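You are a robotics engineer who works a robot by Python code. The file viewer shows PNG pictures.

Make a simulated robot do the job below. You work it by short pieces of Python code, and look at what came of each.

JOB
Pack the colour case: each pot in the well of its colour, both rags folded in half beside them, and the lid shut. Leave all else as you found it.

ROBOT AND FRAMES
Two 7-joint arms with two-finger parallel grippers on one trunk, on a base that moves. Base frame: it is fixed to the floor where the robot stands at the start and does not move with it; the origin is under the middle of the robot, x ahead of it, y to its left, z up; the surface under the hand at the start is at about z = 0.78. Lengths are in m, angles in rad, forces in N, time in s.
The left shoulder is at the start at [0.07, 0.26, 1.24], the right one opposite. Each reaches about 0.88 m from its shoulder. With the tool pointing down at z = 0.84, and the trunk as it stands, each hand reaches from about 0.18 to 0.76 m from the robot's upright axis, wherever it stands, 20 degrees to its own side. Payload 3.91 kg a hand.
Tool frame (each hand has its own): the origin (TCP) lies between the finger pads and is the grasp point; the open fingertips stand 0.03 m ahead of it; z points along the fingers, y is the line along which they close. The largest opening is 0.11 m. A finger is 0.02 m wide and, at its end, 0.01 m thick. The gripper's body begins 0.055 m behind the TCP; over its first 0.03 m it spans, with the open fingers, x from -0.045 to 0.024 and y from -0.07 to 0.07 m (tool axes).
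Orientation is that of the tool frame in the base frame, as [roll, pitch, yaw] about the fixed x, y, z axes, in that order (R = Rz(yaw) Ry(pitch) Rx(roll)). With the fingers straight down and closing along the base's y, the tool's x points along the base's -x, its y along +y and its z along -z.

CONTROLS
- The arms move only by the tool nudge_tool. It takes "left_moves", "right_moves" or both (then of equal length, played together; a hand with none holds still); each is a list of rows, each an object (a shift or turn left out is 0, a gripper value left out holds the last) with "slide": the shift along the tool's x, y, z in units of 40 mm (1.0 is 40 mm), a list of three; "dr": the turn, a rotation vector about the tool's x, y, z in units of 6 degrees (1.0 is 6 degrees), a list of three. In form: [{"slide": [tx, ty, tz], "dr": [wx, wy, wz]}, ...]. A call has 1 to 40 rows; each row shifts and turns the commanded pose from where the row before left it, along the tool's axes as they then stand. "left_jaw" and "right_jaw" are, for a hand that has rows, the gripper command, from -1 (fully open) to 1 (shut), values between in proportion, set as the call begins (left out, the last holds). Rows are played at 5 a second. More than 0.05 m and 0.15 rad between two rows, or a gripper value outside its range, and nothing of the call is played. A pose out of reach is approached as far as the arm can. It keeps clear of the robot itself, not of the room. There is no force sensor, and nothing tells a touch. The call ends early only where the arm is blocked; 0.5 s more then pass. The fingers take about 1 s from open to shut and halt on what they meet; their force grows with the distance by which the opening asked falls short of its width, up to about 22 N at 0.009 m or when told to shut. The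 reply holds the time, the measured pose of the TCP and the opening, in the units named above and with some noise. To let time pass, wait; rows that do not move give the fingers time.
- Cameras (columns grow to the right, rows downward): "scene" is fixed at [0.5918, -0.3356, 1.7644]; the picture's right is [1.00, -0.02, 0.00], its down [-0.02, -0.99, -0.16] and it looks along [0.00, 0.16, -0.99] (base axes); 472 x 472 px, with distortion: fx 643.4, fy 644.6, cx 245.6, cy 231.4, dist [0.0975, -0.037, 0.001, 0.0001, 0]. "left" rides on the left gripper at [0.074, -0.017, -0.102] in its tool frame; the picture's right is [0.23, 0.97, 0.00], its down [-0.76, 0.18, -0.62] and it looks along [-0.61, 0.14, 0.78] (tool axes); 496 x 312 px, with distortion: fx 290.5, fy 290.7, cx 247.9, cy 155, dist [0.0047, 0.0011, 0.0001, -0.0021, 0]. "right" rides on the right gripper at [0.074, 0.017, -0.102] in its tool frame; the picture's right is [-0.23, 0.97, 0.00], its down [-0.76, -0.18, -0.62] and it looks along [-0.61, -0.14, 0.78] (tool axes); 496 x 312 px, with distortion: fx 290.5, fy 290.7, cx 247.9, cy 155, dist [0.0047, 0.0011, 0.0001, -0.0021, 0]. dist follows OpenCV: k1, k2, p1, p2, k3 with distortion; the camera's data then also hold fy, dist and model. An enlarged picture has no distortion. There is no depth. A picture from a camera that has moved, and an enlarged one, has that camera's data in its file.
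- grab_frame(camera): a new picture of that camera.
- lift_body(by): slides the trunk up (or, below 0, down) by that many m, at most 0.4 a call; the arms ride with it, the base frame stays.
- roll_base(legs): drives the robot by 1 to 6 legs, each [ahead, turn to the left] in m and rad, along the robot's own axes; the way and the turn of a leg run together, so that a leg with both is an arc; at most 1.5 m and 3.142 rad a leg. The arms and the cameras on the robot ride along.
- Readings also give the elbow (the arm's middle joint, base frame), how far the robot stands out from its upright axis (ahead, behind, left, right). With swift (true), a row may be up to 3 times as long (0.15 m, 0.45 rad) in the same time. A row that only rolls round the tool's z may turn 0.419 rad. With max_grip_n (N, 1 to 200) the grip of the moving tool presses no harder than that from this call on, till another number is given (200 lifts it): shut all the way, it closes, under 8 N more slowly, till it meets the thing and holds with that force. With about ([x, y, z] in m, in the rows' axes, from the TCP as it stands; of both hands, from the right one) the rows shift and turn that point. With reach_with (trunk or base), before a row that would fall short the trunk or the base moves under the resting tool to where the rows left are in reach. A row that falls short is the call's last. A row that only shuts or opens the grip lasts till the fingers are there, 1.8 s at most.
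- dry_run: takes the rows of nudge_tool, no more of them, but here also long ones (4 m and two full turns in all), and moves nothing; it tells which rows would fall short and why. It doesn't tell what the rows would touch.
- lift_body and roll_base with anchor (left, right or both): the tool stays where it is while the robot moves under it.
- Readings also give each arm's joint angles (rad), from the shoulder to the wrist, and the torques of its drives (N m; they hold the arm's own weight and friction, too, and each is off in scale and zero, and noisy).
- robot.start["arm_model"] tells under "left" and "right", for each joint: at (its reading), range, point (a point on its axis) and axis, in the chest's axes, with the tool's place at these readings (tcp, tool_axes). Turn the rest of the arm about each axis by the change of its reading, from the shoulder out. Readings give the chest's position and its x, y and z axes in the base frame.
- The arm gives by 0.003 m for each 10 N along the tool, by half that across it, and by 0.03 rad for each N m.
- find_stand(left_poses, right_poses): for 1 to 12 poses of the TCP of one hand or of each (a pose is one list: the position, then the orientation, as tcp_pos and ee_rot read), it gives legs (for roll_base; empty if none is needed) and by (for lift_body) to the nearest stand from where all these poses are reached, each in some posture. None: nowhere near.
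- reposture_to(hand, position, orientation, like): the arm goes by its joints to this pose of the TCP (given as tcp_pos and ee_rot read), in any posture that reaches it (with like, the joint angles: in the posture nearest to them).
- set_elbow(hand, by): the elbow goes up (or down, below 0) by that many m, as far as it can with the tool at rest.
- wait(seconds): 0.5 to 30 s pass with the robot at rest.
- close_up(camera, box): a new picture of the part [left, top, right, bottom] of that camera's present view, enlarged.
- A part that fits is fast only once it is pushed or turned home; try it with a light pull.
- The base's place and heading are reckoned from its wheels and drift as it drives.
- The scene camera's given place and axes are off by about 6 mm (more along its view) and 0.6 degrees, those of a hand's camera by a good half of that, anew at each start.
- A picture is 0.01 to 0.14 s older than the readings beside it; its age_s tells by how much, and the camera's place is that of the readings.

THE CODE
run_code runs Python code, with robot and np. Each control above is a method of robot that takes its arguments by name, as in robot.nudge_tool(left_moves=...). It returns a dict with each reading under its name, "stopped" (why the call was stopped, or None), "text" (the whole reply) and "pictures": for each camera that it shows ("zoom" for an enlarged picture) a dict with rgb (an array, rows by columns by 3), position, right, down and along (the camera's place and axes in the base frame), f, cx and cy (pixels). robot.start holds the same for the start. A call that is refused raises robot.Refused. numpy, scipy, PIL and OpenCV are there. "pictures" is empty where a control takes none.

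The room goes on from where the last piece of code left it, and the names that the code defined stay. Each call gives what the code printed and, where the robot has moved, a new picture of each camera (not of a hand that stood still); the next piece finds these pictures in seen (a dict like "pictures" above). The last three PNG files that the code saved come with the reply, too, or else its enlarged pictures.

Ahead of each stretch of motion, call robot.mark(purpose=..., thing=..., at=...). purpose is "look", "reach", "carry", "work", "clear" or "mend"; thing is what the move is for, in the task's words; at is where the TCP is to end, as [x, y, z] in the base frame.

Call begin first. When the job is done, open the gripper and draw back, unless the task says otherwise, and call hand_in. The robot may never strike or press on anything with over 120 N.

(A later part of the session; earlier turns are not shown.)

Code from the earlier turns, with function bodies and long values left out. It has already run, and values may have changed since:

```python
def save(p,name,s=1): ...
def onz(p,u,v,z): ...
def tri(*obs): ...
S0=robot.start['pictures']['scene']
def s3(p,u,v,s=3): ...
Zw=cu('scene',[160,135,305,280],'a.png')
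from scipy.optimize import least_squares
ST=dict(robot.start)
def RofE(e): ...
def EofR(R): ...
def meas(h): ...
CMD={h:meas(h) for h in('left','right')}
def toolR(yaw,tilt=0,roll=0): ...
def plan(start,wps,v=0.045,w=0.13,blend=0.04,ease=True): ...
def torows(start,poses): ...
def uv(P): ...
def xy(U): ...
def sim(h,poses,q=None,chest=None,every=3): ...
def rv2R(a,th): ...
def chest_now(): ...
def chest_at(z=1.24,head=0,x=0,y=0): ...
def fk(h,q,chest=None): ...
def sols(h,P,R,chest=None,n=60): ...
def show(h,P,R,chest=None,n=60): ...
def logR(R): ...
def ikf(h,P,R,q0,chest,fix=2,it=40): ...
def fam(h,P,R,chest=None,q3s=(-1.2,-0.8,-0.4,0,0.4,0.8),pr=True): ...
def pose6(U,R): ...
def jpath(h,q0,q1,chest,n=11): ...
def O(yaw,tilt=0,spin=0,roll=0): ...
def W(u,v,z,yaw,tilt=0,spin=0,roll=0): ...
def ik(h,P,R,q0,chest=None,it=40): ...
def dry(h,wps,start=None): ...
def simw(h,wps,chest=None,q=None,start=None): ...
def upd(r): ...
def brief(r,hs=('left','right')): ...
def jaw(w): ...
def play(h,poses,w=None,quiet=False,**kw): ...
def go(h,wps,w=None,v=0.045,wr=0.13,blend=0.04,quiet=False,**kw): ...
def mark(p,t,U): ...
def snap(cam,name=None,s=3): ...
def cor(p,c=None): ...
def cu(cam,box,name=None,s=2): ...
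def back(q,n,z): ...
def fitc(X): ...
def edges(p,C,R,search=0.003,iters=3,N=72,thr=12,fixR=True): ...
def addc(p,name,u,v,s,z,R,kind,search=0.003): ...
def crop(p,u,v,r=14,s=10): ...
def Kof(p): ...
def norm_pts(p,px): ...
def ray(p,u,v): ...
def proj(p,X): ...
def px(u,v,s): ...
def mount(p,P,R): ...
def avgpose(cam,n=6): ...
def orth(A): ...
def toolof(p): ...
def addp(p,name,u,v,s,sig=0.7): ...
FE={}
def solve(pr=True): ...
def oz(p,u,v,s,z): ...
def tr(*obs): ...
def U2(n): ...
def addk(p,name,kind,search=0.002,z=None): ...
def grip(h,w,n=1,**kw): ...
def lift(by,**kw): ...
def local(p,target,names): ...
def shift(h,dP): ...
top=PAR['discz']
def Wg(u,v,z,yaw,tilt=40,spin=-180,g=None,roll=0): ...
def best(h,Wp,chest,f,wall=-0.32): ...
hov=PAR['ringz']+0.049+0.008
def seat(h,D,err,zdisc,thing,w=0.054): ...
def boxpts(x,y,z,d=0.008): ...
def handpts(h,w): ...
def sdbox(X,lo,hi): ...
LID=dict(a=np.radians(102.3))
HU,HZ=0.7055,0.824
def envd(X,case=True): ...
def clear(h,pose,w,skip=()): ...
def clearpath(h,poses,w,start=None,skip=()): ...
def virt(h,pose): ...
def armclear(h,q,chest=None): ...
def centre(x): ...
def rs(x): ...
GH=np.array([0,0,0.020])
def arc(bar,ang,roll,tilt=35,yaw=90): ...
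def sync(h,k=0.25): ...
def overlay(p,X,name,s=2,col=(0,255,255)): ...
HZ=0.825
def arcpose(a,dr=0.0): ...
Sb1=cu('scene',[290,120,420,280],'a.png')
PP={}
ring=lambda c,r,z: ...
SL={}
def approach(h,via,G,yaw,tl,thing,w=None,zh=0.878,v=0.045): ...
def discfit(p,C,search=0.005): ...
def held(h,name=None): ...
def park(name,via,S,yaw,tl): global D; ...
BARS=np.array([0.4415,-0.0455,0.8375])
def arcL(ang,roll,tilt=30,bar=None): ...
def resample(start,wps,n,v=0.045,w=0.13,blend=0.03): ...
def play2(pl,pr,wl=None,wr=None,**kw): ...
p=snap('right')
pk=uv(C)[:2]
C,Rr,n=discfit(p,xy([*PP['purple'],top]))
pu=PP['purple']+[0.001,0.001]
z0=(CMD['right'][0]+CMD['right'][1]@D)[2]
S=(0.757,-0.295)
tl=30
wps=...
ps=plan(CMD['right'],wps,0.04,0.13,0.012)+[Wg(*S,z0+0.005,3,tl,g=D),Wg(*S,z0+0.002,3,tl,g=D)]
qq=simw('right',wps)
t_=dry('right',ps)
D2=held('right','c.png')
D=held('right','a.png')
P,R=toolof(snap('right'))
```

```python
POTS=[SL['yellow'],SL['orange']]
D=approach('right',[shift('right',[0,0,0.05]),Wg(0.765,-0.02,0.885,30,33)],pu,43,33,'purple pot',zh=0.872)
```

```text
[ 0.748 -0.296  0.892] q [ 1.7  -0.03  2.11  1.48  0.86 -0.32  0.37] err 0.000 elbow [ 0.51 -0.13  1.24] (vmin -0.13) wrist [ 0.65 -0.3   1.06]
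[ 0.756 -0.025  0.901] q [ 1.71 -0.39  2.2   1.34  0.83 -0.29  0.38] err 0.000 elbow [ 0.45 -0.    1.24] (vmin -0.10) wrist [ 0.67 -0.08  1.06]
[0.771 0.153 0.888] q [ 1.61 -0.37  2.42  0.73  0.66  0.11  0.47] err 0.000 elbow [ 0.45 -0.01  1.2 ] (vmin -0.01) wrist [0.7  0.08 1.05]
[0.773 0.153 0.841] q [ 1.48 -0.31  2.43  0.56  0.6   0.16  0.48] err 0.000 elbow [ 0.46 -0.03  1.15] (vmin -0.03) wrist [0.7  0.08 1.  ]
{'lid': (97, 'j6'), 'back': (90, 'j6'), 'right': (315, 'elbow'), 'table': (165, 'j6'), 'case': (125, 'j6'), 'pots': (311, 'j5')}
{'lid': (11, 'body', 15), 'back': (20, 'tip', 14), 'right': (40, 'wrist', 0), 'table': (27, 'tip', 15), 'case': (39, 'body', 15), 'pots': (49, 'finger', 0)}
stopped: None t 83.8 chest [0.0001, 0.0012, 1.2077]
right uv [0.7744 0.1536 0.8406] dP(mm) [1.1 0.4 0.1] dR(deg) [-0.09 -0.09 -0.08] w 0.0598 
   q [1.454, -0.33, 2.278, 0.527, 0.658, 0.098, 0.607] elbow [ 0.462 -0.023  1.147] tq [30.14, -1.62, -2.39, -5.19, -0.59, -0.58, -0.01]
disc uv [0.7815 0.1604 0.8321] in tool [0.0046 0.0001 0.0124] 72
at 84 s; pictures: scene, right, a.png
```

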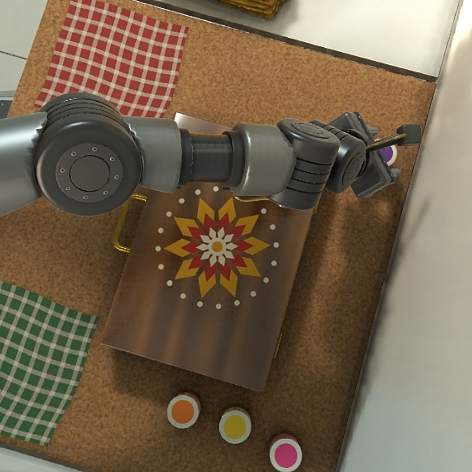

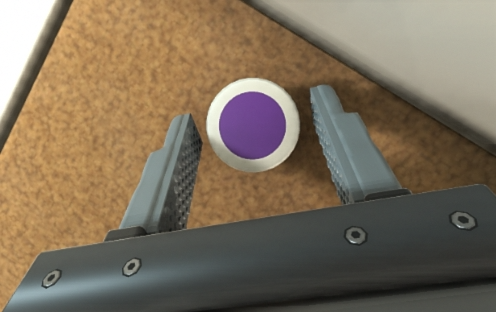

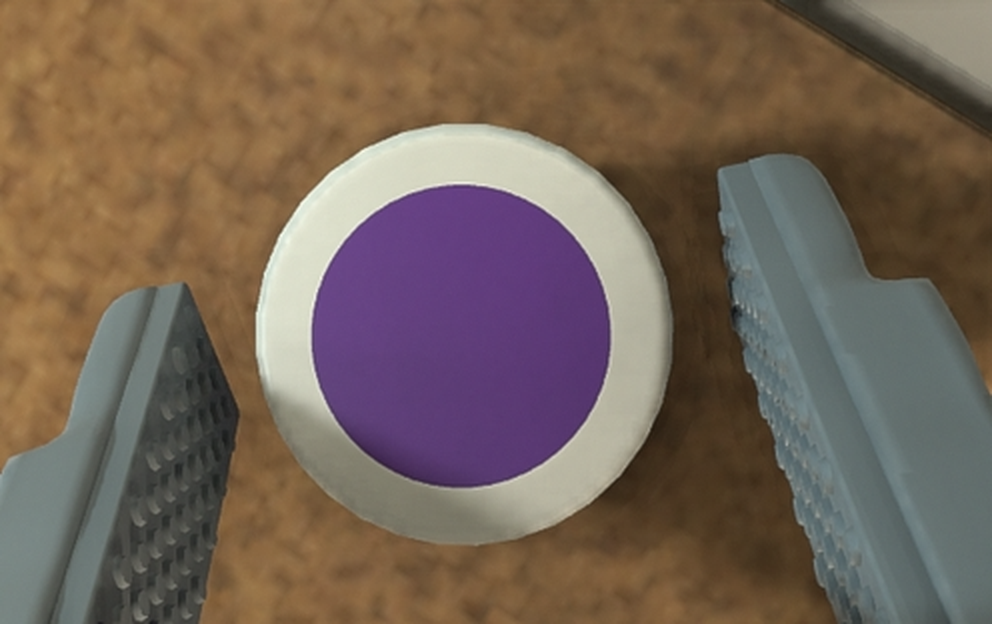

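```python
grip('right',0); D=held('right','b.png'); sync('right',0.1); sync('left',0.3); z0=(CMD['right'][0]+CMD['right'][1]@D)[2]; print(z0)
def capsules(h,q,chest=None):
    P,T,pts,_=fk(h,q,chest); X=[];Rd=[]
    for a,b,r in ((pts[2],pts[3],.06),(pts[3],pts[4],.055),(pts[4],pts[5],.055),(pts[5],P-T[:,2]*.07,.06),(P-T[:,2]*.07,P+T[:,2]*.02,.035)):
        for s in np.linspace(0,1,5): X.append(a*(1-s)+b*s); Rd.append(r)
    X.append(P+T@[.081,0,-.112]); Rd.append(.03); return np.array(X),np.array(Rd)
def gap(pl,pr,ql=None,qr=None):
    ql=np.array(ST['left_joint angles']) if ql is None else ql; qr=np.array(ST['right_joint angles']) if qr is None else qr; out=[]
    for a,b in zip(pl,pr):
        ql,_=ik('left',*a,ql); qr,_=ik('right',*b,qr); A,ra=capsules('left',ql); B,rb=capsules('right',qr)
        out.append((np.linalg.norm(A[:,None]-B[None],axis=2)-ra[:,None]-rb[None]).min())
    return np.round(out,2),ql,qr
tl=33
wr_=[shift('right',xy([-0.002,-0.002,0.08])),Wg(0.70,-0.09,0.925,28,tl,g=D),Wg(0.60,-0.295,0.925,8,tl,g=D)]
pr=plan(CMD['right'],wr_,0.045,0.13,0.025)
gL=arcL(0,12); preL=(gL[0]-gL[1][:,2]*0.04,gL[1])
pl=plan(CMD['left'],[W(0.44,0.08,0.97,-72,24,0,8),preL],0.04,0.13,0.05)
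lag=7; n=max(len(pr),len(pl)+lag); pl=[CMD['left']]*lag+pl; pl+= [pl[-1]]*(n-len(pl)); pr+=[pr[-1]]*(n-len(pr))
g_,ql,qr=gap(pl,pr); print(g_); print(armclear('right',qr),clearpath('right',pr,0.044),clearpath('left',pl,0.02))
LID['a']=np.radians(60); print(clear('right',pr[-1],0.044)); LID['a']=0
pa=[arcL(a,12+48*a/102) for a in range(0,103,10)]; print(gap(pa,[pr[-1]]*len(pa),ql,qr)[0])
```

```text
stopped: None t 85.1 chest [-0.0, 0.001, 1.2077]
right uv [0.7726 0.1534 0.84  ] dP(mm) [-0.6  0.2 -0.5] dR(deg) [-0.09 -0.09  0.03] w 0.0438 
   q [1.456, -0.332, 2.276, 0.532, 0.66, 0.094, 0.606] elbow [ 0.461 -0.02   1.147] tq [28.76, -0.86, -1.59, -5.5, -0.69, -0.59, 0.02]
disc uv [0.7808 0.1609 0.8325] in tool [ 0.0045 -0.0001  0.0127] 72
0.8321211446667132
[0.16 0.15 0.16 0.17 0.17 0.18 0.19 0.19 0.19 0.19 0.21 0.22 0.24 0.24
 0.24 0.24 0.23]
{'lid': (206, 'j6'), 'back': (284, 'elbow'), 'right': (11, 'j5'), 'table': (258, 'j6'), 'case': (233, 'j6'), 'pots': (219, 'j6')} {'lid': (22, 'body', 0), 'back': (24, 'cam', 0), 'right': (24, 'wrist', 13), 'table': (38, 'tip', 0), 'case': (50, 'body', 0), 'pots': (63, 'tip', 11)} {'lid': (16, 'tip', 16), 'back': (299, 'body', 0), 'right': (361, 'tip', 16), 'table': (70, 'tip', 16), 'case': (41, 'tip', 16), 'pots': (261, 'tip', 16)}
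{'lid': (37, 'body'), 'back': (216, 'cam'), 'right': (24, 'wrist'), 'table': (120, 'tip'), 'case': (90, 'tip'), 'pots': (63, 'tip')}
[0.22 0.2  0.18 0.17 0.16 0.15 0.15 0.14 0.15 0.16 0.18]
at 85 s; pictures: scene, right, b.png
```

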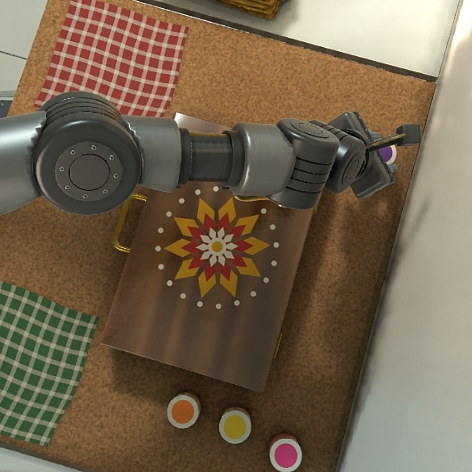

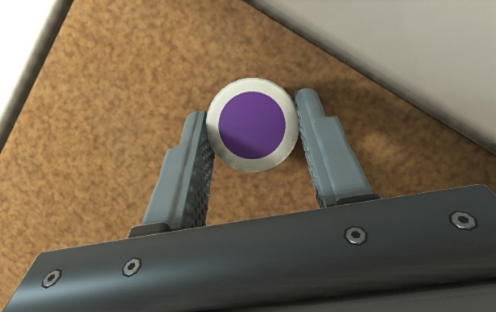

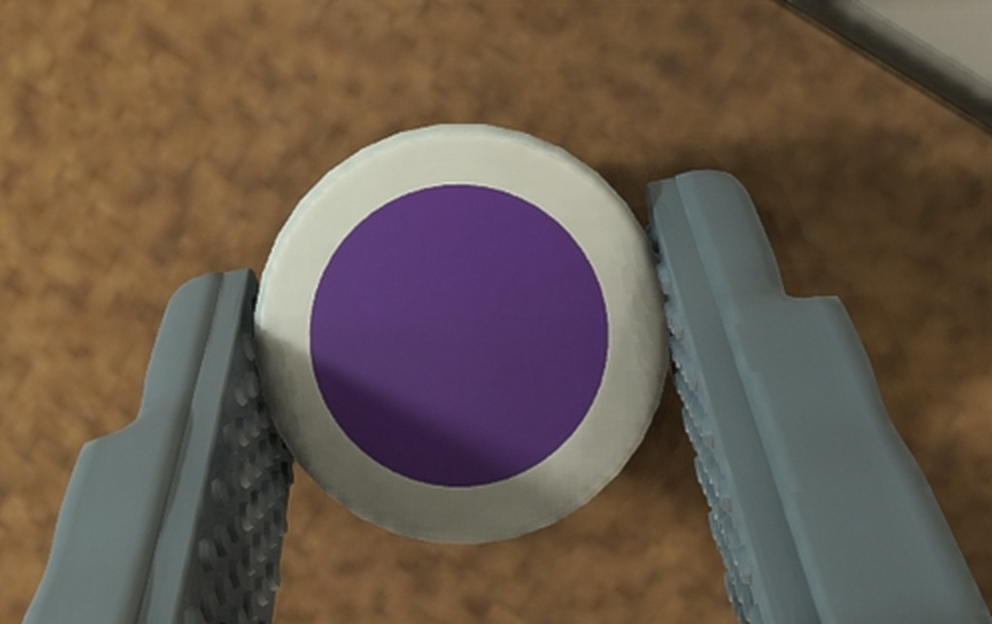

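```python
wr_=[shift('right',xy([-0.002,-0.002,0.08])),Wg(0.70,-0.09,0.925,25,tl,g=D),Wg(0.61,-0.298,0.925,0,tl,g=D)]
pr=plan(CMD['right'],wr_,0.045,0.13,0.025)
pl=plan(CMD['left'],[W(0.44,0.08,0.97,-72,24,0,8),preL],0.04,0.13,0.05)
lag=4; n=max(len(pr),len(pl)+lag); pl=[CMD['left']]*lag+pl; pl+= [pl[-1]]*(n-len(pl)); pr+=[pr[-1]]*(n-len(pr))
g_,ql,qr=gap(pl,pr); print(g_,armclear('right',qr)); assert g_.min()>0.08
mark('reach','lid handle (left hand); purple pot held clear (right hand)',uv(gL[0]))
play2(pl,pr)
def centreS(u=BARS[0],z=BARS[2]):
    a=LID['a']; LID['a']=0; c=centre([u,z,-0.0855,-0.006,0.0108,0.004]); LID['a']=a; return c
p=cu('left',[110,30,370,230]); overlay(p,centreS()[::5],'a.png',3); Pl1=p
Sh2=cu('scene',[95,180,175,260]); overlay(Sh2,centreS()[::5],'b.png',2)
```

```text
[0.16 0.15 0.16 0.17 0.16 0.14 0.14 0.14 0.15 0.16 0.17 0.19 0.22 0.23] {'lid': (202, 'j6'), 'back': (284, 'j5'), 'right': (35, 'j5'), 'table': (258, 'j6'), 'case': (229, 'j6'), 'pots': (215, 'j6')}
stopped: None t 88.4 chest [0.0003, 0.0004, 1.211]
left uv [ 0.4317 -0.0146  0.8897] dP(mm) [1.  0.9 1.4] dR(deg) [ 0.17 -0.02  0.06] w 0.0197 
   q [1.646, -0.086, -2.035, 1.789, -0.56, -0.19, 1.431] elbow [0.365 0.326 1.226] tq [18.74, 1.92, 8.38, -0.46, 1.25, 0.08, 0.17]
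right uv [ 0.5992 -0.2989  0.9327] dP(mm) [-0.1 -0.8 -0.5] dR(deg) [ 0.22 -0.29 -0.06] w 0.0438 
   q [1.923, -0.026, 2.225, 2.176, 0.946, -0.613, -0.169] elbow [ 0.493 -0.131  1.323] tq [21.32, -2.32, -4.71, -2.05, 0.12, -0.73, 0.03]
at 88 s; pictures: scene, right, left, a.png, b.png
```

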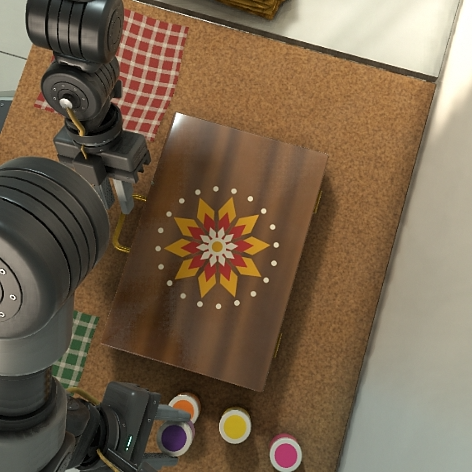

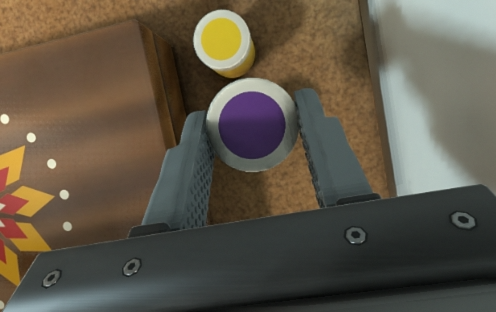

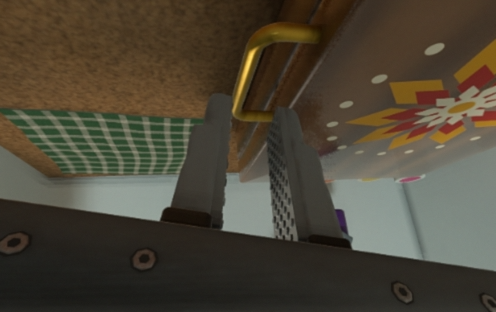

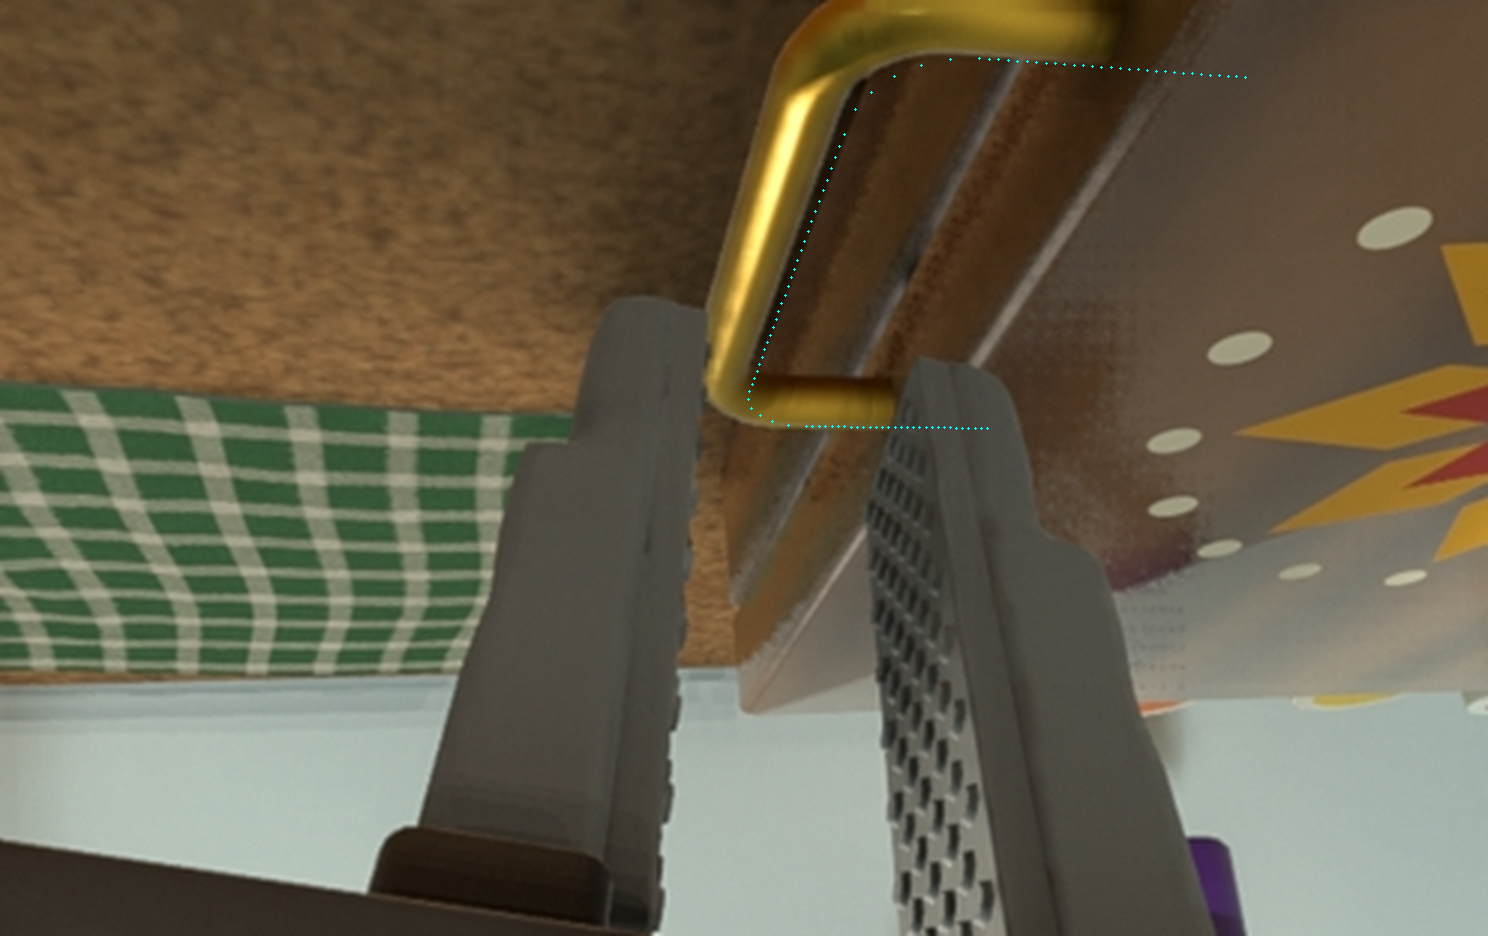

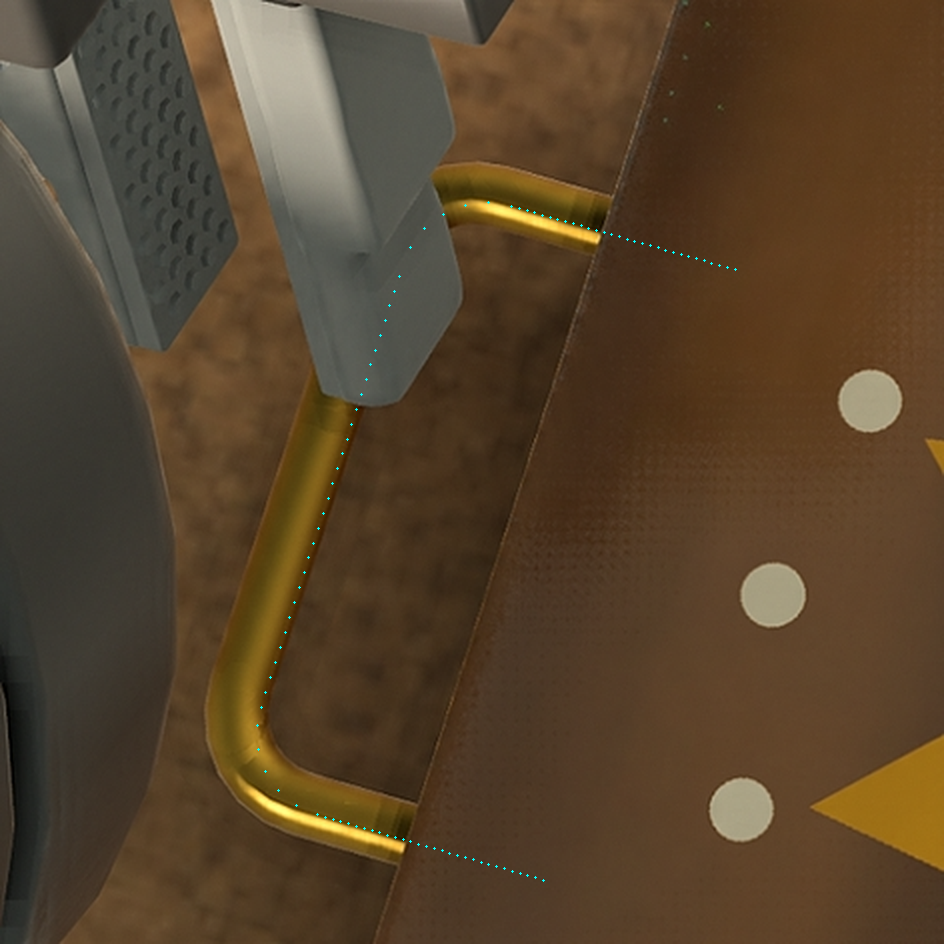

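```python
E3=[(Pl1,3,[(762,100),(735,200),(708,300),(845,100),(808,200),(770,305),(960,53),(1080,56),(800,377),(880,378),(800,427),(880,427),(706,380)]),
    (Sh2,2,[(302,410),(258,550),(217,680),(362,410),(318,550),(275,690),(520,168),(600,193),(520,228),(595,254),(330,780),(410,803),(310,840),(395,863)])]
rays=[ray(cor(p_),*px(u,v,s)) for p_,s,L in E3 for u,v in L]
o=least_squares(rs,[0.438,0.834,-0.0855,-0.006,0.0108,0.004],x_scale=1e-3,loss='soft_l1',f_scale=1e-3,diff_step=1e-4); print(o.x,np.round(o.fun*1e3,1))
BARS=np.array([o.x[0],(o.x[2]+o.x[3])/2,o.x[1]]); print(np.hypot(BARS[0]-HU,BARS[2]-HZ))
sync('left',0.3); gL=arcL(0,12); print(uv(gL[0]))
go('left',[(gL[0]-gL[1][:,2]*0.022,gL[1]),gL],v=0.015,blend=0.005)
p=cu('left',[110,30,370,230]); overlay(p,centre(o.x)[::5],'a.png',3)
```

```text
[ 0.4375  0.8334 -0.0847 -0.0042  0.0156  0.0037] [ 0.5  0.4  0.4 -0.2  0.2  0.1 -0.  -0.4 -0.3 -0.2  0.4  0.2 -0.1 -0.4
 -0.5 -0.2 -0.1 -0.  -0.1  0.1 -0.3 -0.2  0.3  0.2  0.3  0.1 -0.1]
0.2681705734048601
[ 0.4339 -0.0344  0.8504]
stopped: None t 89.6 chest [0.0006, -0.0012, 1.2097]
left uv [ 0.433  -0.0354  0.8499] dP(mm) [-0.9 -1.  -0.5] dR(deg) [ 0.17 -0.02  0.06] w 0.0197 
   q [1.552, -0.143, -2.066, 1.686, -0.538, -0.213, 1.375] elbow [0.363 0.303 1.19 ] tq [18.55, 0.04, 8.66, -0.49, 1.18, 0.09, 0.06]
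at 90 s; pictures: scene, left, a.png
```

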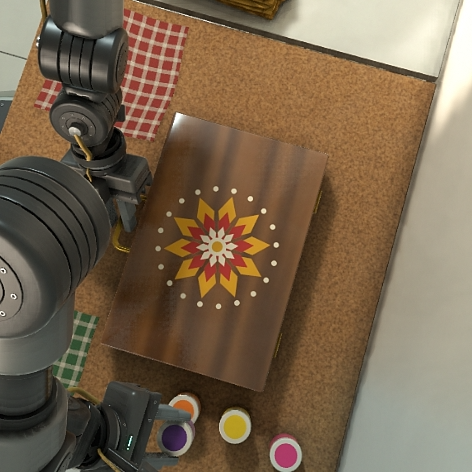

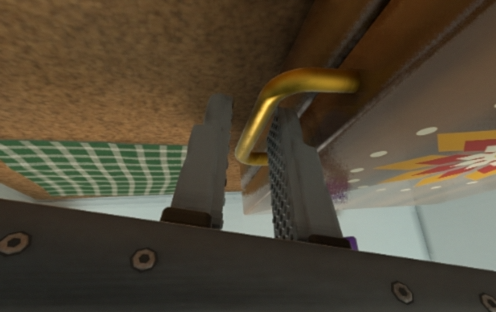

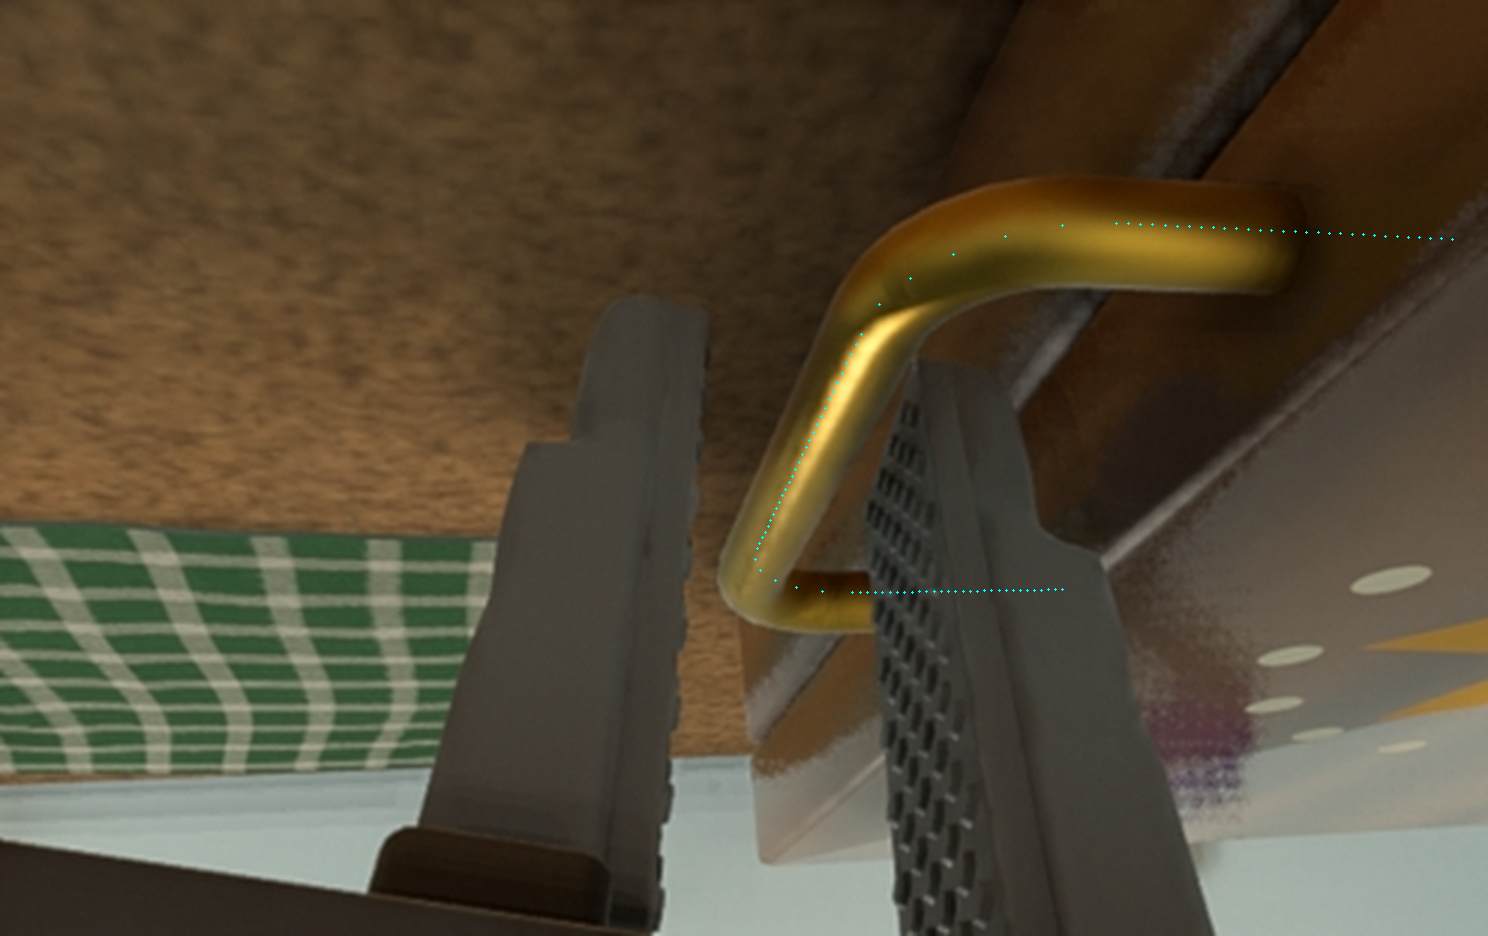

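```python
print('hinge now',oz(Sb1,274,412,2,0.824),oz(Sb1,237,549,2,0.824),'before',oz(S0,958,569,3,0.824),oz(S0,940,639,3,0.824))
HZ=0.8238
grip('left',0,max_grip_n=14)
Ao=102.3
st=np.r_[1.2,2.5,4.5,[6]*14,4.5,2.5,1.2]; angs=np.cumsum(st)/st.sum()*Ao
ps=[arcL(a,12+48*a/Ao) for a in angs]; print(uv(ps[-1][0]+ps[-1][1]@GH))
t_=dry('left',ps); print(t_); assert t_.startswith('every')
mark('work','lid: open it again',uv(ps[-1][0]))
play('left',ps)
p=snap('left','a.png',2)
```

```text
hinge now [0.7082 0.0821 0.824 ] [0.7084 0.0456 0.824 ] before [0.7058 0.0817 0.824 ] [0.7065 0.0452 0.824 ]
stopped: None t 90.6 chest [0.001, -0.0016, 1.2096]
left uv [ 0.4362 -0.035   0.8506] dP(mm) [ 2.4 -0.6  0.2] dR(deg) [ 0.02 -0.35  0.6 ] w 0.0077 
   q [1.552, -0.143, -2.065, 1.686, -0.536, -0.223, 1.379] elbow [0.364 0.302 1.187] tq [16.54, -0.3, 7.89, 1.53, 0.72, 0.97, 0.09]
[ 0.772  -0.0444  1.0836]
every row is in reach
stopped: None t 95.0 chest [0.0007, -0.0019, 1.2112]
left uv [ 0.757  -0.0349  1.0933] dP(mm) [ 0.  -0.4  1. ] dR(deg) [ 0.33  0.06 -0.49] w 0.0077 
   q [1.721, -0.34, -2.039, 0.763, -0.236, 0.009, 0.798] elbow [0.364 0.229 1.25 ] tq [23.01, 5.72, 5.49, -6.43, 1.41, -0.92, 0.21]
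at 95 s; pictures: scene, left, a.png
```

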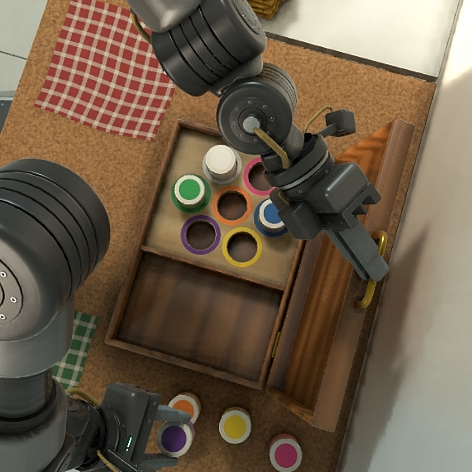

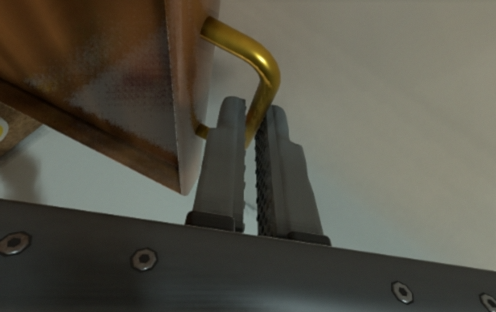

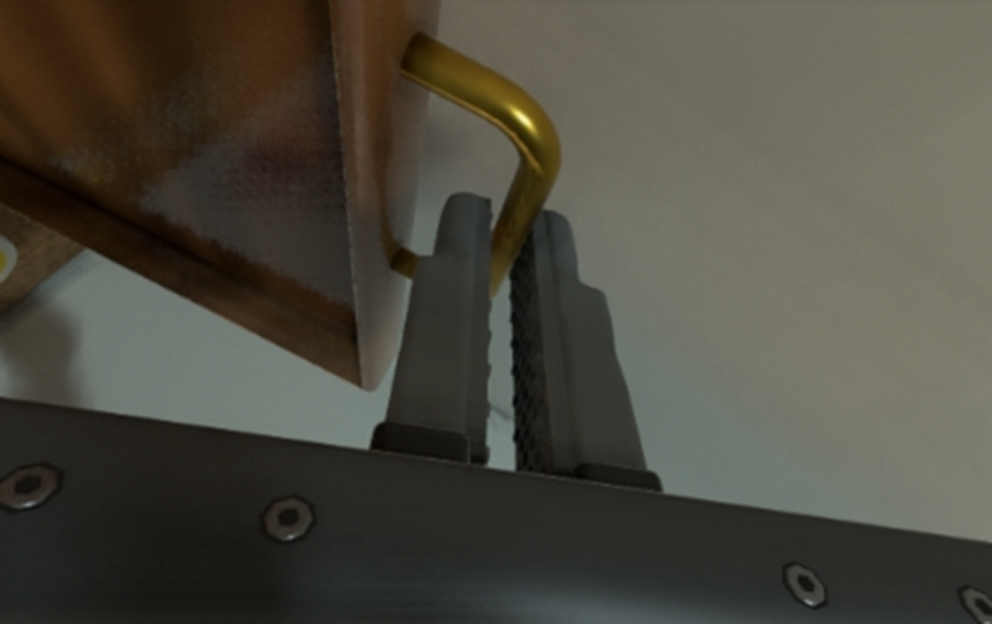

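```python
LID['a']=np.radians(102.3)
mark('clear','lid handle',[0.45,0.27,1.05])
grip('left',0.02,max_grip_n=200)
Zw2=cu('scene',[160,135,305,280]); T=local(Zw2,'purple',['purple','yellow','orange']); T0=local(Zw,'purple',['purple','yellow','orange']); dW=T-T0; print(uv(np.r_[dW,0]))
sync('left',0.2); sync('right',0.1)
D=held('right','c.png'); pw=uv(np.r_[FE['w_purple']+dW,0])[:2]
pl=plan(CMD['left'],[shift('left',-CMD['left'][1][:,2]*0.05),W(0.44,0.25,1.06,-60,25,0,10)],0.045,0.13,0.025)
pr=plan(CMD['right'],[Wg(0.575,-0.17,0.905,35,33,g=D),Wg(*pw,0.895,75,33,g=D),Wg(*pw,hov,75,33,g=D)],0.04,0.13,0.015)
lag=3; n=max(len(pl),len(pr)+lag); pr=[CMD['right']]*lag+pr; pl+= [pl[-1]]*(n-len(pl)); pr+=[pr[-1]]*(n-len(pr))
POTS=[U2('w_'+n) for n in('green','white','blue')]+[SL[k] for k in SL]
g_,ql,qr=gap(pl,pr); print(g_,armclear('right',qr),clearpath('right',pr,0.044),clearpath('left',pl,0.02)); assert g_.min()>0.06
mark('carry','purple pot',uv(pr[-1][0])-[0,0,0.023])
play2(pl,pr)
Rn=snap('right','a.png',2); D2=held('right','b.png')
T=local(Rn,'purple',['pink','orange','yellow','green','blue'])
P,R=toolof(Rn); err=np.r_[T,0]-(P+R@D2); err[2]=0; print('needed shift uv mm',uv(err)*1e3,'disc z',(P+R@D2)[2])
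```

```text
stopped: None t 95.8 chest [-0.0005, -0.0012, 1.2119]
left uv [ 0.7583 -0.0336  1.0929] dP(mm) [1.3 0.8 0.6] dR(deg) [-0.13 -0.21  0.02] w 0.0198 
   q [1.717, -0.339, -2.037, 0.764, -0.232, -0.002, 0.799] elbow [0.362 0.228 1.249] tq [22.4, 1.74, 5.32, -4.33, 1.65, -0.37, 0.15]
purple 56 [ 0.4 -0.1] R 0.0302; yellow 72 [ 0.3 -0.1] R 0.0302; orange 55 [ 0.3 -0.2] R 0.0302; 
well at [ 0.5523 -0.03    0.    ]
purple 72 [0. 0.] R 0.0302; yellow 72 [-0. -0.] R 0.0302; orange 72 [ 0. -0.] R 0.0302; 
well at [ 0.5519 -0.0299  0.    ]
[ 0.0004 -0.0001  0.    ]
disc uv [ 0.6091 -0.2992  0.9261] in tool [ 0.0046 -0.0001  0.0126] 72
[0.15 0.15 0.16 0.17 0.19 0.21 0.23 0.24 0.26 0.28 0.28 0.27 0.25 0.23
 0.23] {'lid': (163, 'j5'), 'back': (242, 'j5'), 'right': (165, 'j5'), 'table': (195, 'j6'), 'case': (160, 'j6'), 'pots': (183, 'j6')} {'lid': (108, 'tip', 6), 'back': (210, 'cam', 0), 'right': (36, 'wrist', 0), 'table': (57, 'tip', 14), 'case': (34, 'tip', 14), 'pots': (16, 'tip', 14)} {'lid': (10, 'tip', 0), 'back': (52, 'tip', 0), 'right': (349, 'tip', 0), 'table': (242, 'tip', 10), 'case': (218, 'tip', 7), 'pots': (206, 'tip', 6)}
stopped: None t 99.4 chest [0.0005, 0.0011, 1.2104]
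left uv [0.4398 0.249  1.0637] dP(mm) [-0.2 -1.   3.7] dR(deg) [-0.03 -0.04 -0.11] w 0.0198 
   q [2.084, 0.522, -1.972, 2.135, -0.836, 0.03, 1.819] elbow [0.233 0.516 1.367] tq [17.71, -0.86, 7.04, -2.71, 0.86, 0.08, 0.04]
right uv [ 0.5502 -0.038   0.8682] dP(mm) [ 0.6  2.4 -2.5] dR(deg) [-0.01 -0.03 -0.17] w 0.0438 
   q [1.801, -0.288, 2.456, 1.944, 1.227, -0.367, -1.065] elbow [ 0.467 -0.034  1.267] tq [23.57, -0.38, -3.54, -1.87, 1.05, -0.49, 0.06]
disc uv [ 0.5536 -0.0282  0.861 ] in tool [ 0.0044 -0.0002  0.0129] 72
numpy/_core/fromnumeric.py:3860: RuntimeWarning: Mean of empty slice.
  return _methods._mean(a, axis=axis, dtype=dtype,
numpy/_core/_methods.py:136: RuntimeWarning: invalid value encountered in divide
  ret = um.true_divide(
orange 38 [2.  0.3] R 0.0303; yellow 51 [1.9 0.3] R 0.0301; green 30 [2.1 0.2] R 0.0302; 
well at [ 0.5539 -0.0296  0.    ]
needed shift uv mm [ 0.3143 -1.4162  0.    ] disc z 0.8610416588310181
at 99 s; pictures: scene, right, left, c.png, a.png, b.png
```

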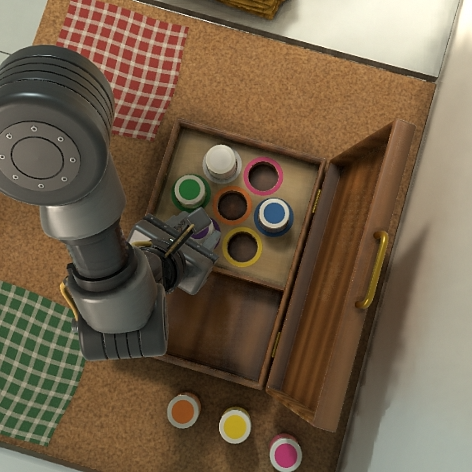

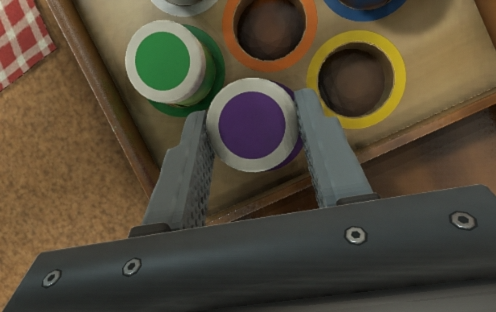

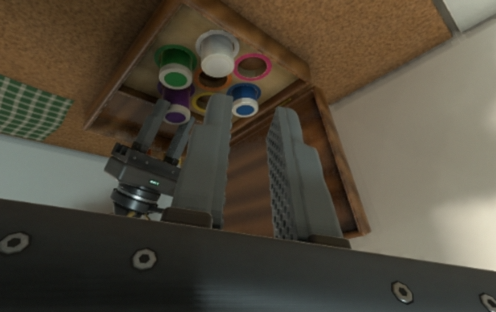

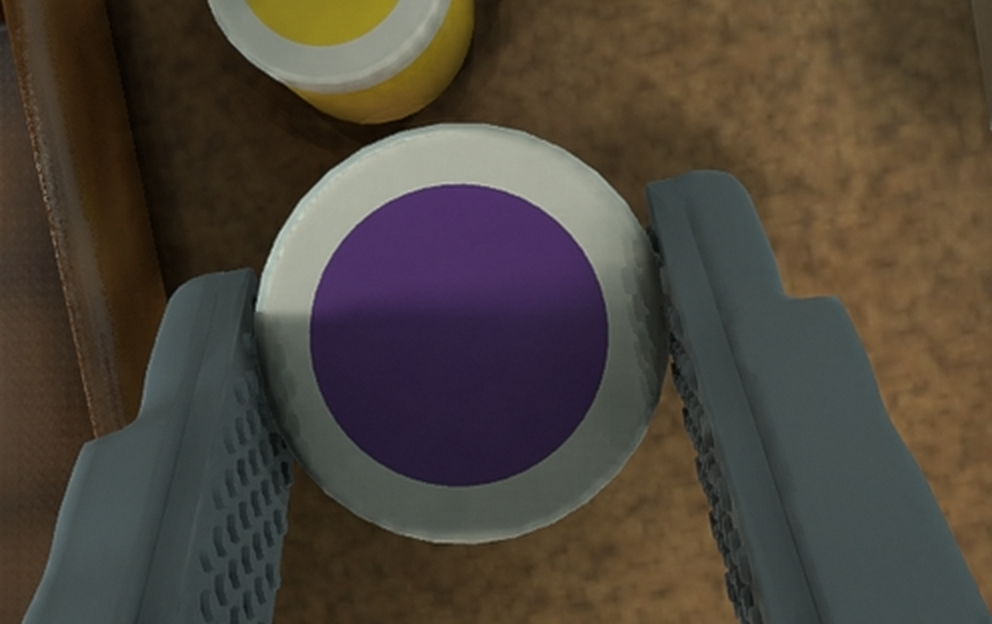

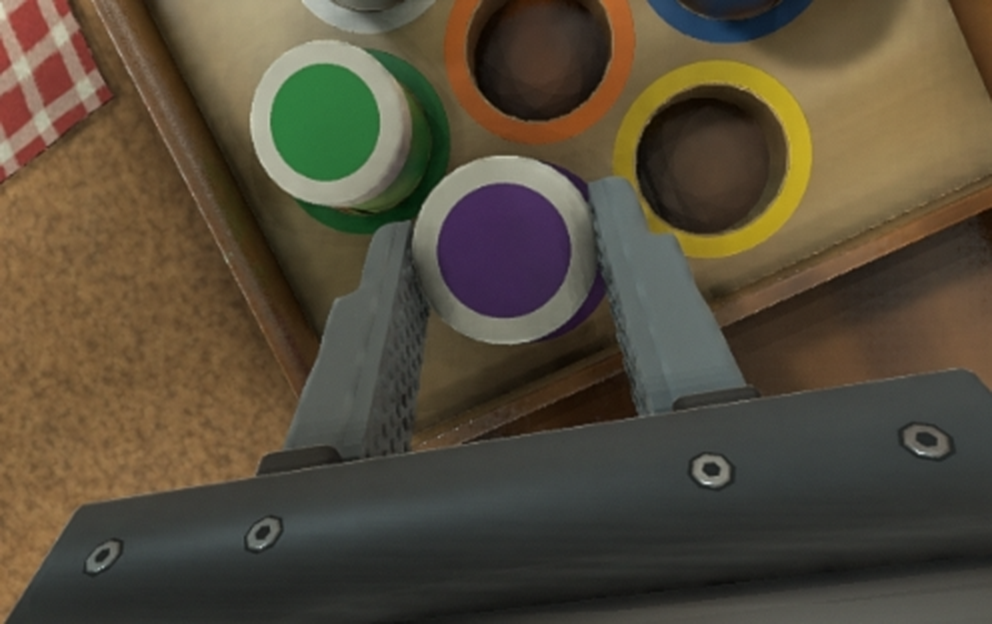

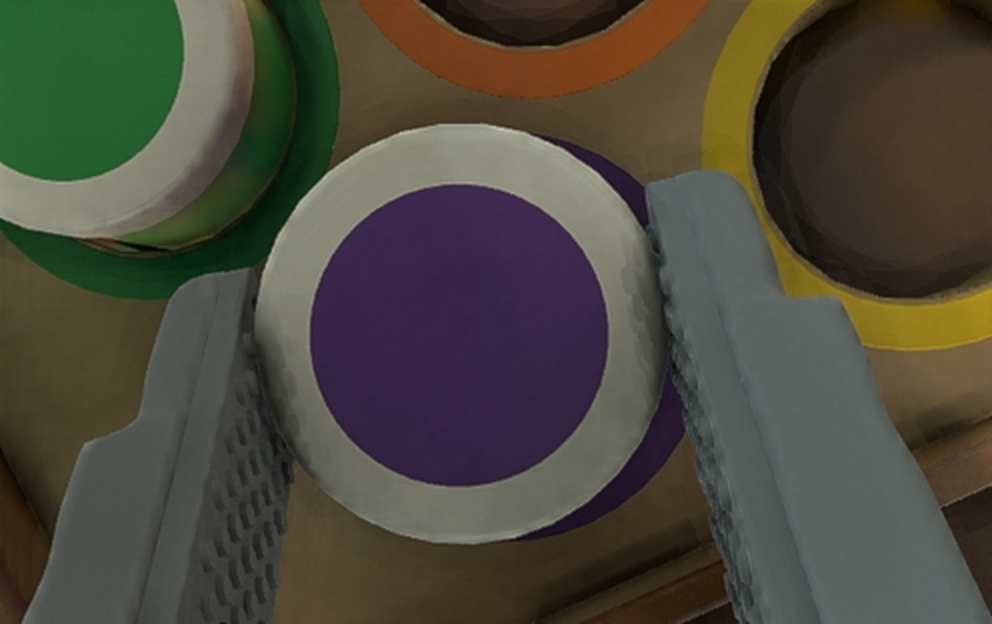

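```python
seat('right',D2,err,(P+R@D2)[2],'purple pot',w=0.054)
for cz in (1.30,1.34,1.37):
    print(cz,[(n,tl,yw,(lambda b:None if b is None else round(b[0],2))(best('right',Wg(*U2('w_'+n),0.895,yw,tl),chest_at(cz),'C'))) for n in('pink','orange') for tl in (33,38) for yw in (70,85)],best('right',Wg(*SL['pink'],0.824,2,38),chest_at(cz),'C')[1])
```

```text
stopped: None t 100.5 chest [0.0006, 0.0012, 1.2104]
right uv [ 0.5504 -0.0404  0.8471] dP(mm) [ 0.5  1.5 -2.4] dR(deg) [-0.01 -0.03 -0.17] w 0.0438 
   q [1.749, -0.276, 2.463, 1.897, 1.21, -0.394, -1.052] elbow [ 0.471 -0.037  1.254] tq [23.75, -0.45, -3.32, -1.82, 0.99, -0.58, 0.06]
disc uv [ 0.5541 -0.0287  0.8401] in tool [ 0.0043 -0.0002  0.0129] 72
stopped: None t 101.4 chest [0.0006, 0.0012, 1.2104]
right uv [ 0.5508 -0.0407  0.8478] dP(mm) [ 0.9  1.1 -1.7] dR(deg) [-0.01 -0.03 -0.17] w 0.0538 
   q [1.751, -0.278, 2.463, 1.901, 1.211, -0.394, -1.054] elbow [ 0.472 -0.036  1.253] tq [22.93, -0.35, -3.29, -1.38, 0.97, -0.38, -0.01]
disc uv [ 0.5541 -0.0291  0.8385] in tool [0.0036 0.0002 0.0142] 72
1.3 [('pink', 33, 70, None), ('pink', 33, 85, np.float64(0.07)), ('pink', 38, 70, np.float64(0.01)), ('pink', 38, 85, np.float64(0.1)), ('orange', 33, 70, np.float64(0.04)), ('orange', 33, 85, np.float64(0.11)), ('orange', 38, 70, np.float64(0.08)), ('orange', 38, 85, np.float64(0.16))] [ 1.4066  0.0168  2.3     1.2975  0.502  -0.5667  0.5502]
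1.34 [('pink', 33, 70, None), ('pink', 33, 85, np.float64(0.09)), ('pink', 38, 70, np.float64(0.03)), ('pink', 38, 85, np.float64(0.13)), ('orange', 33, 70, np.float64(0.05)), ('orange', 33, 85, np.float64(0.13)), ('orange', 38, 70, np.float64(0.09)), ('orange', 38, 85, np.float64(0.18))] [ 1.3036  0.0289  2.3     1.1741  0.4317 -0.5554  0.6438]
1.37 [('pink', 33, 70, np.float64(0.02)), ('pink', 33, 85, np.float64(0.11)), ('pink', 38, 70, np.float64(0.05)), ('pink', 38, 85, np.float64(0.15)), ('orange', 33, 70, np.float64(0.06)), ('orange', 33, 85, np.float64(0.14)), ('orange', 38, 70, np.float64(0.11)), ('orange', 38, 85, np.float64(0.19))] [ 1.2239  0.0447  2.3     1.0636  0.3771 -0.5312  0.7133]
at 101 s; pictures: scene, right, a.png, b.png
```

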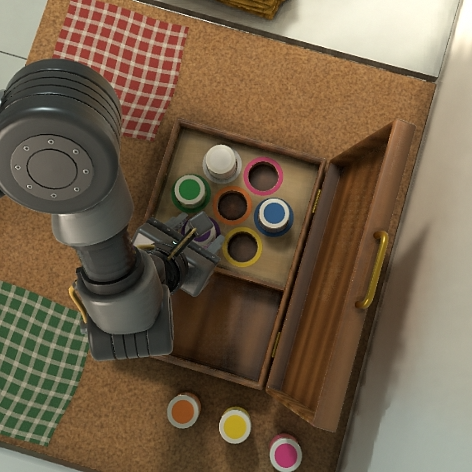

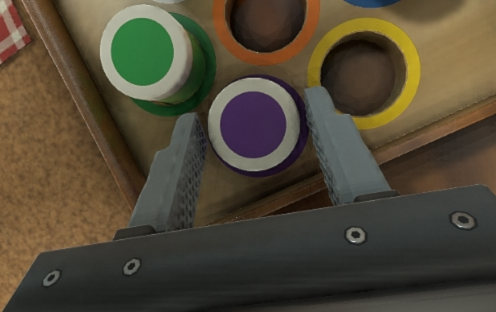

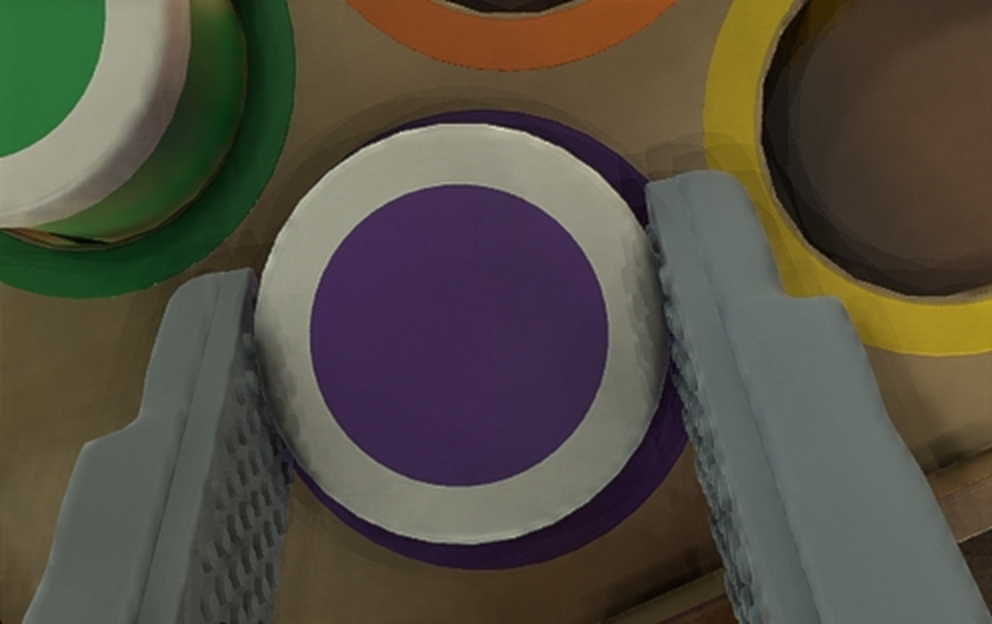

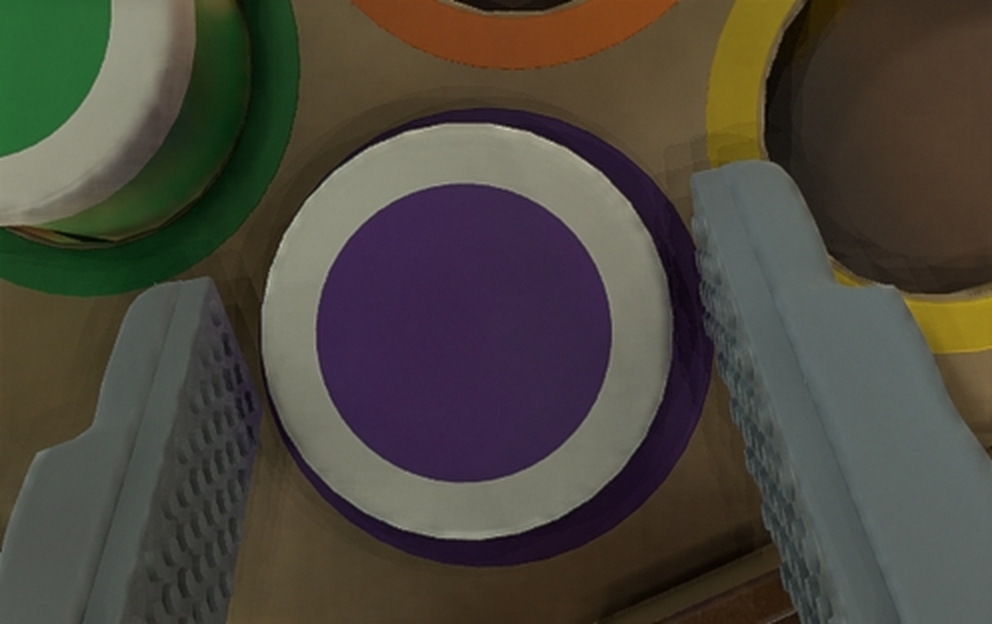

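```python
lift(0.16); sync('right',0.1); sync('left',0.1)
POTS=[U2('w_'+n) for n in('green','white','blue','purple')]+[SL['yellow'],SL['orange']]
Sp=cu('scene',[150,380,310,472])
for k in SL:
    C,Rr,n=discfit(Sp,xy([*SL[k],top]),0.004); print(k,SL[k],uv(C),n)
D=approach('right',[Wg(0.66,-0.29,0.92,5,36)],SL['pink']+[-0.0005,0],1,36,'pink pot',w=0.060,zh=0.866)
```

```text
stopped: None t 104.0 chest [0.0012, -0.0004, 1.3708]
left uv [0.4398 0.2476 1.2215] dP(mm) [-0.2 -2.4  1.5] dR(deg) [-0.05  0.01 -0.14] w 0.0198 
   q [2.082, 0.522, -1.976, 2.135, -0.834, 0.028, 1.817] elbow [0.228 0.517 1.527] tq [18.72, 0.36, 8.48, -2.63, 0.67, 0.13, 0.15]
right uv [ 0.5511 -0.0388  1.0066] dP(mm) [ 1.1  3.  -2.9] dR(deg) [-0.09  0.1  -0.15] w 0.0538 
   q [1.758, -0.267, 2.482, 1.899, 1.192, -0.387, -1.058] elbow [ 0.471 -0.039  1.414] tq [23.99, -0.79, -3.61, -1.18, 1.08, -0.24, -0.03]
yellow [ 0.6801 -0.2786] [ 0.6796 -0.2785  0.8326] 72
orange [ 0.6039 -0.2791] [ 0.6036 -0.2793  0.8326] 72
pink [ 0.7586 -0.2956] [ 0.7576 -0.2948  0.8326] 72
[ 0.649 -0.291  0.935] q [ 1.6   0.09  2.51  1.74  0.61 -0.74  0.04] err 0.000 elbow [ 0.52 -0.16  1.36] (vmin -0.16) wrist [ 0.54 -0.3   1.09]
[ 0.745 -0.296  0.881] q [ 1.44  0.14  2.57  1.23  0.38 -0.44  0.37] err 0.000 elbow [ 0.52 -0.18  1.29] (vmin -0.18) wrist [ 0.63 -0.3   1.04]
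[ 0.747 -0.296  0.84 ] q [ 1.31  0.15  2.56  1.07  0.34 -0.41  0.45] err 0.000 elbow [ 0.5  -0.19  1.25] (vmin -0.19) wrist [ 0.64 -0.3   0.99]
{'lid': (78, 'j6'), 'back': (153, 'j6'), 'right': (50, 'j6'), 'table': (159, 'j6'), 'case': (136, 'j6'), 'pots': (102, 'j6')}
{'lid': (15, 'body', 11), 'back': (67, 'tip', 14), 'right': (35, 'wrist', 9), 'table': (27, 'tip', 15), 'case': (38, 'body', 15), 'pots': (18, 'body', 15)}
stopped: None t 107.8 chest [-0.0001, -0.0, 1.369]
right uv [ 0.7476 -0.2965  0.8407] dP(mm) [ 0.7 -0.7  0.8] dR(deg) [ 0.17 -0.04  0.23] w 0.0598 
   q [1.194, 0.005, 2.164, 1.058, 0.433, -0.529, 0.838] elbow [ 0.481 -0.15   1.212] tq [23.75, 2.33, -4.36, -1.6, -0.99, -0.35, 0.06]
disc uv [ 0.7569 -0.295   0.8329] in tool [ 0.0044 -0.001   0.0137] 72
at 108 s; pictures: scene, right, left, a.png
```

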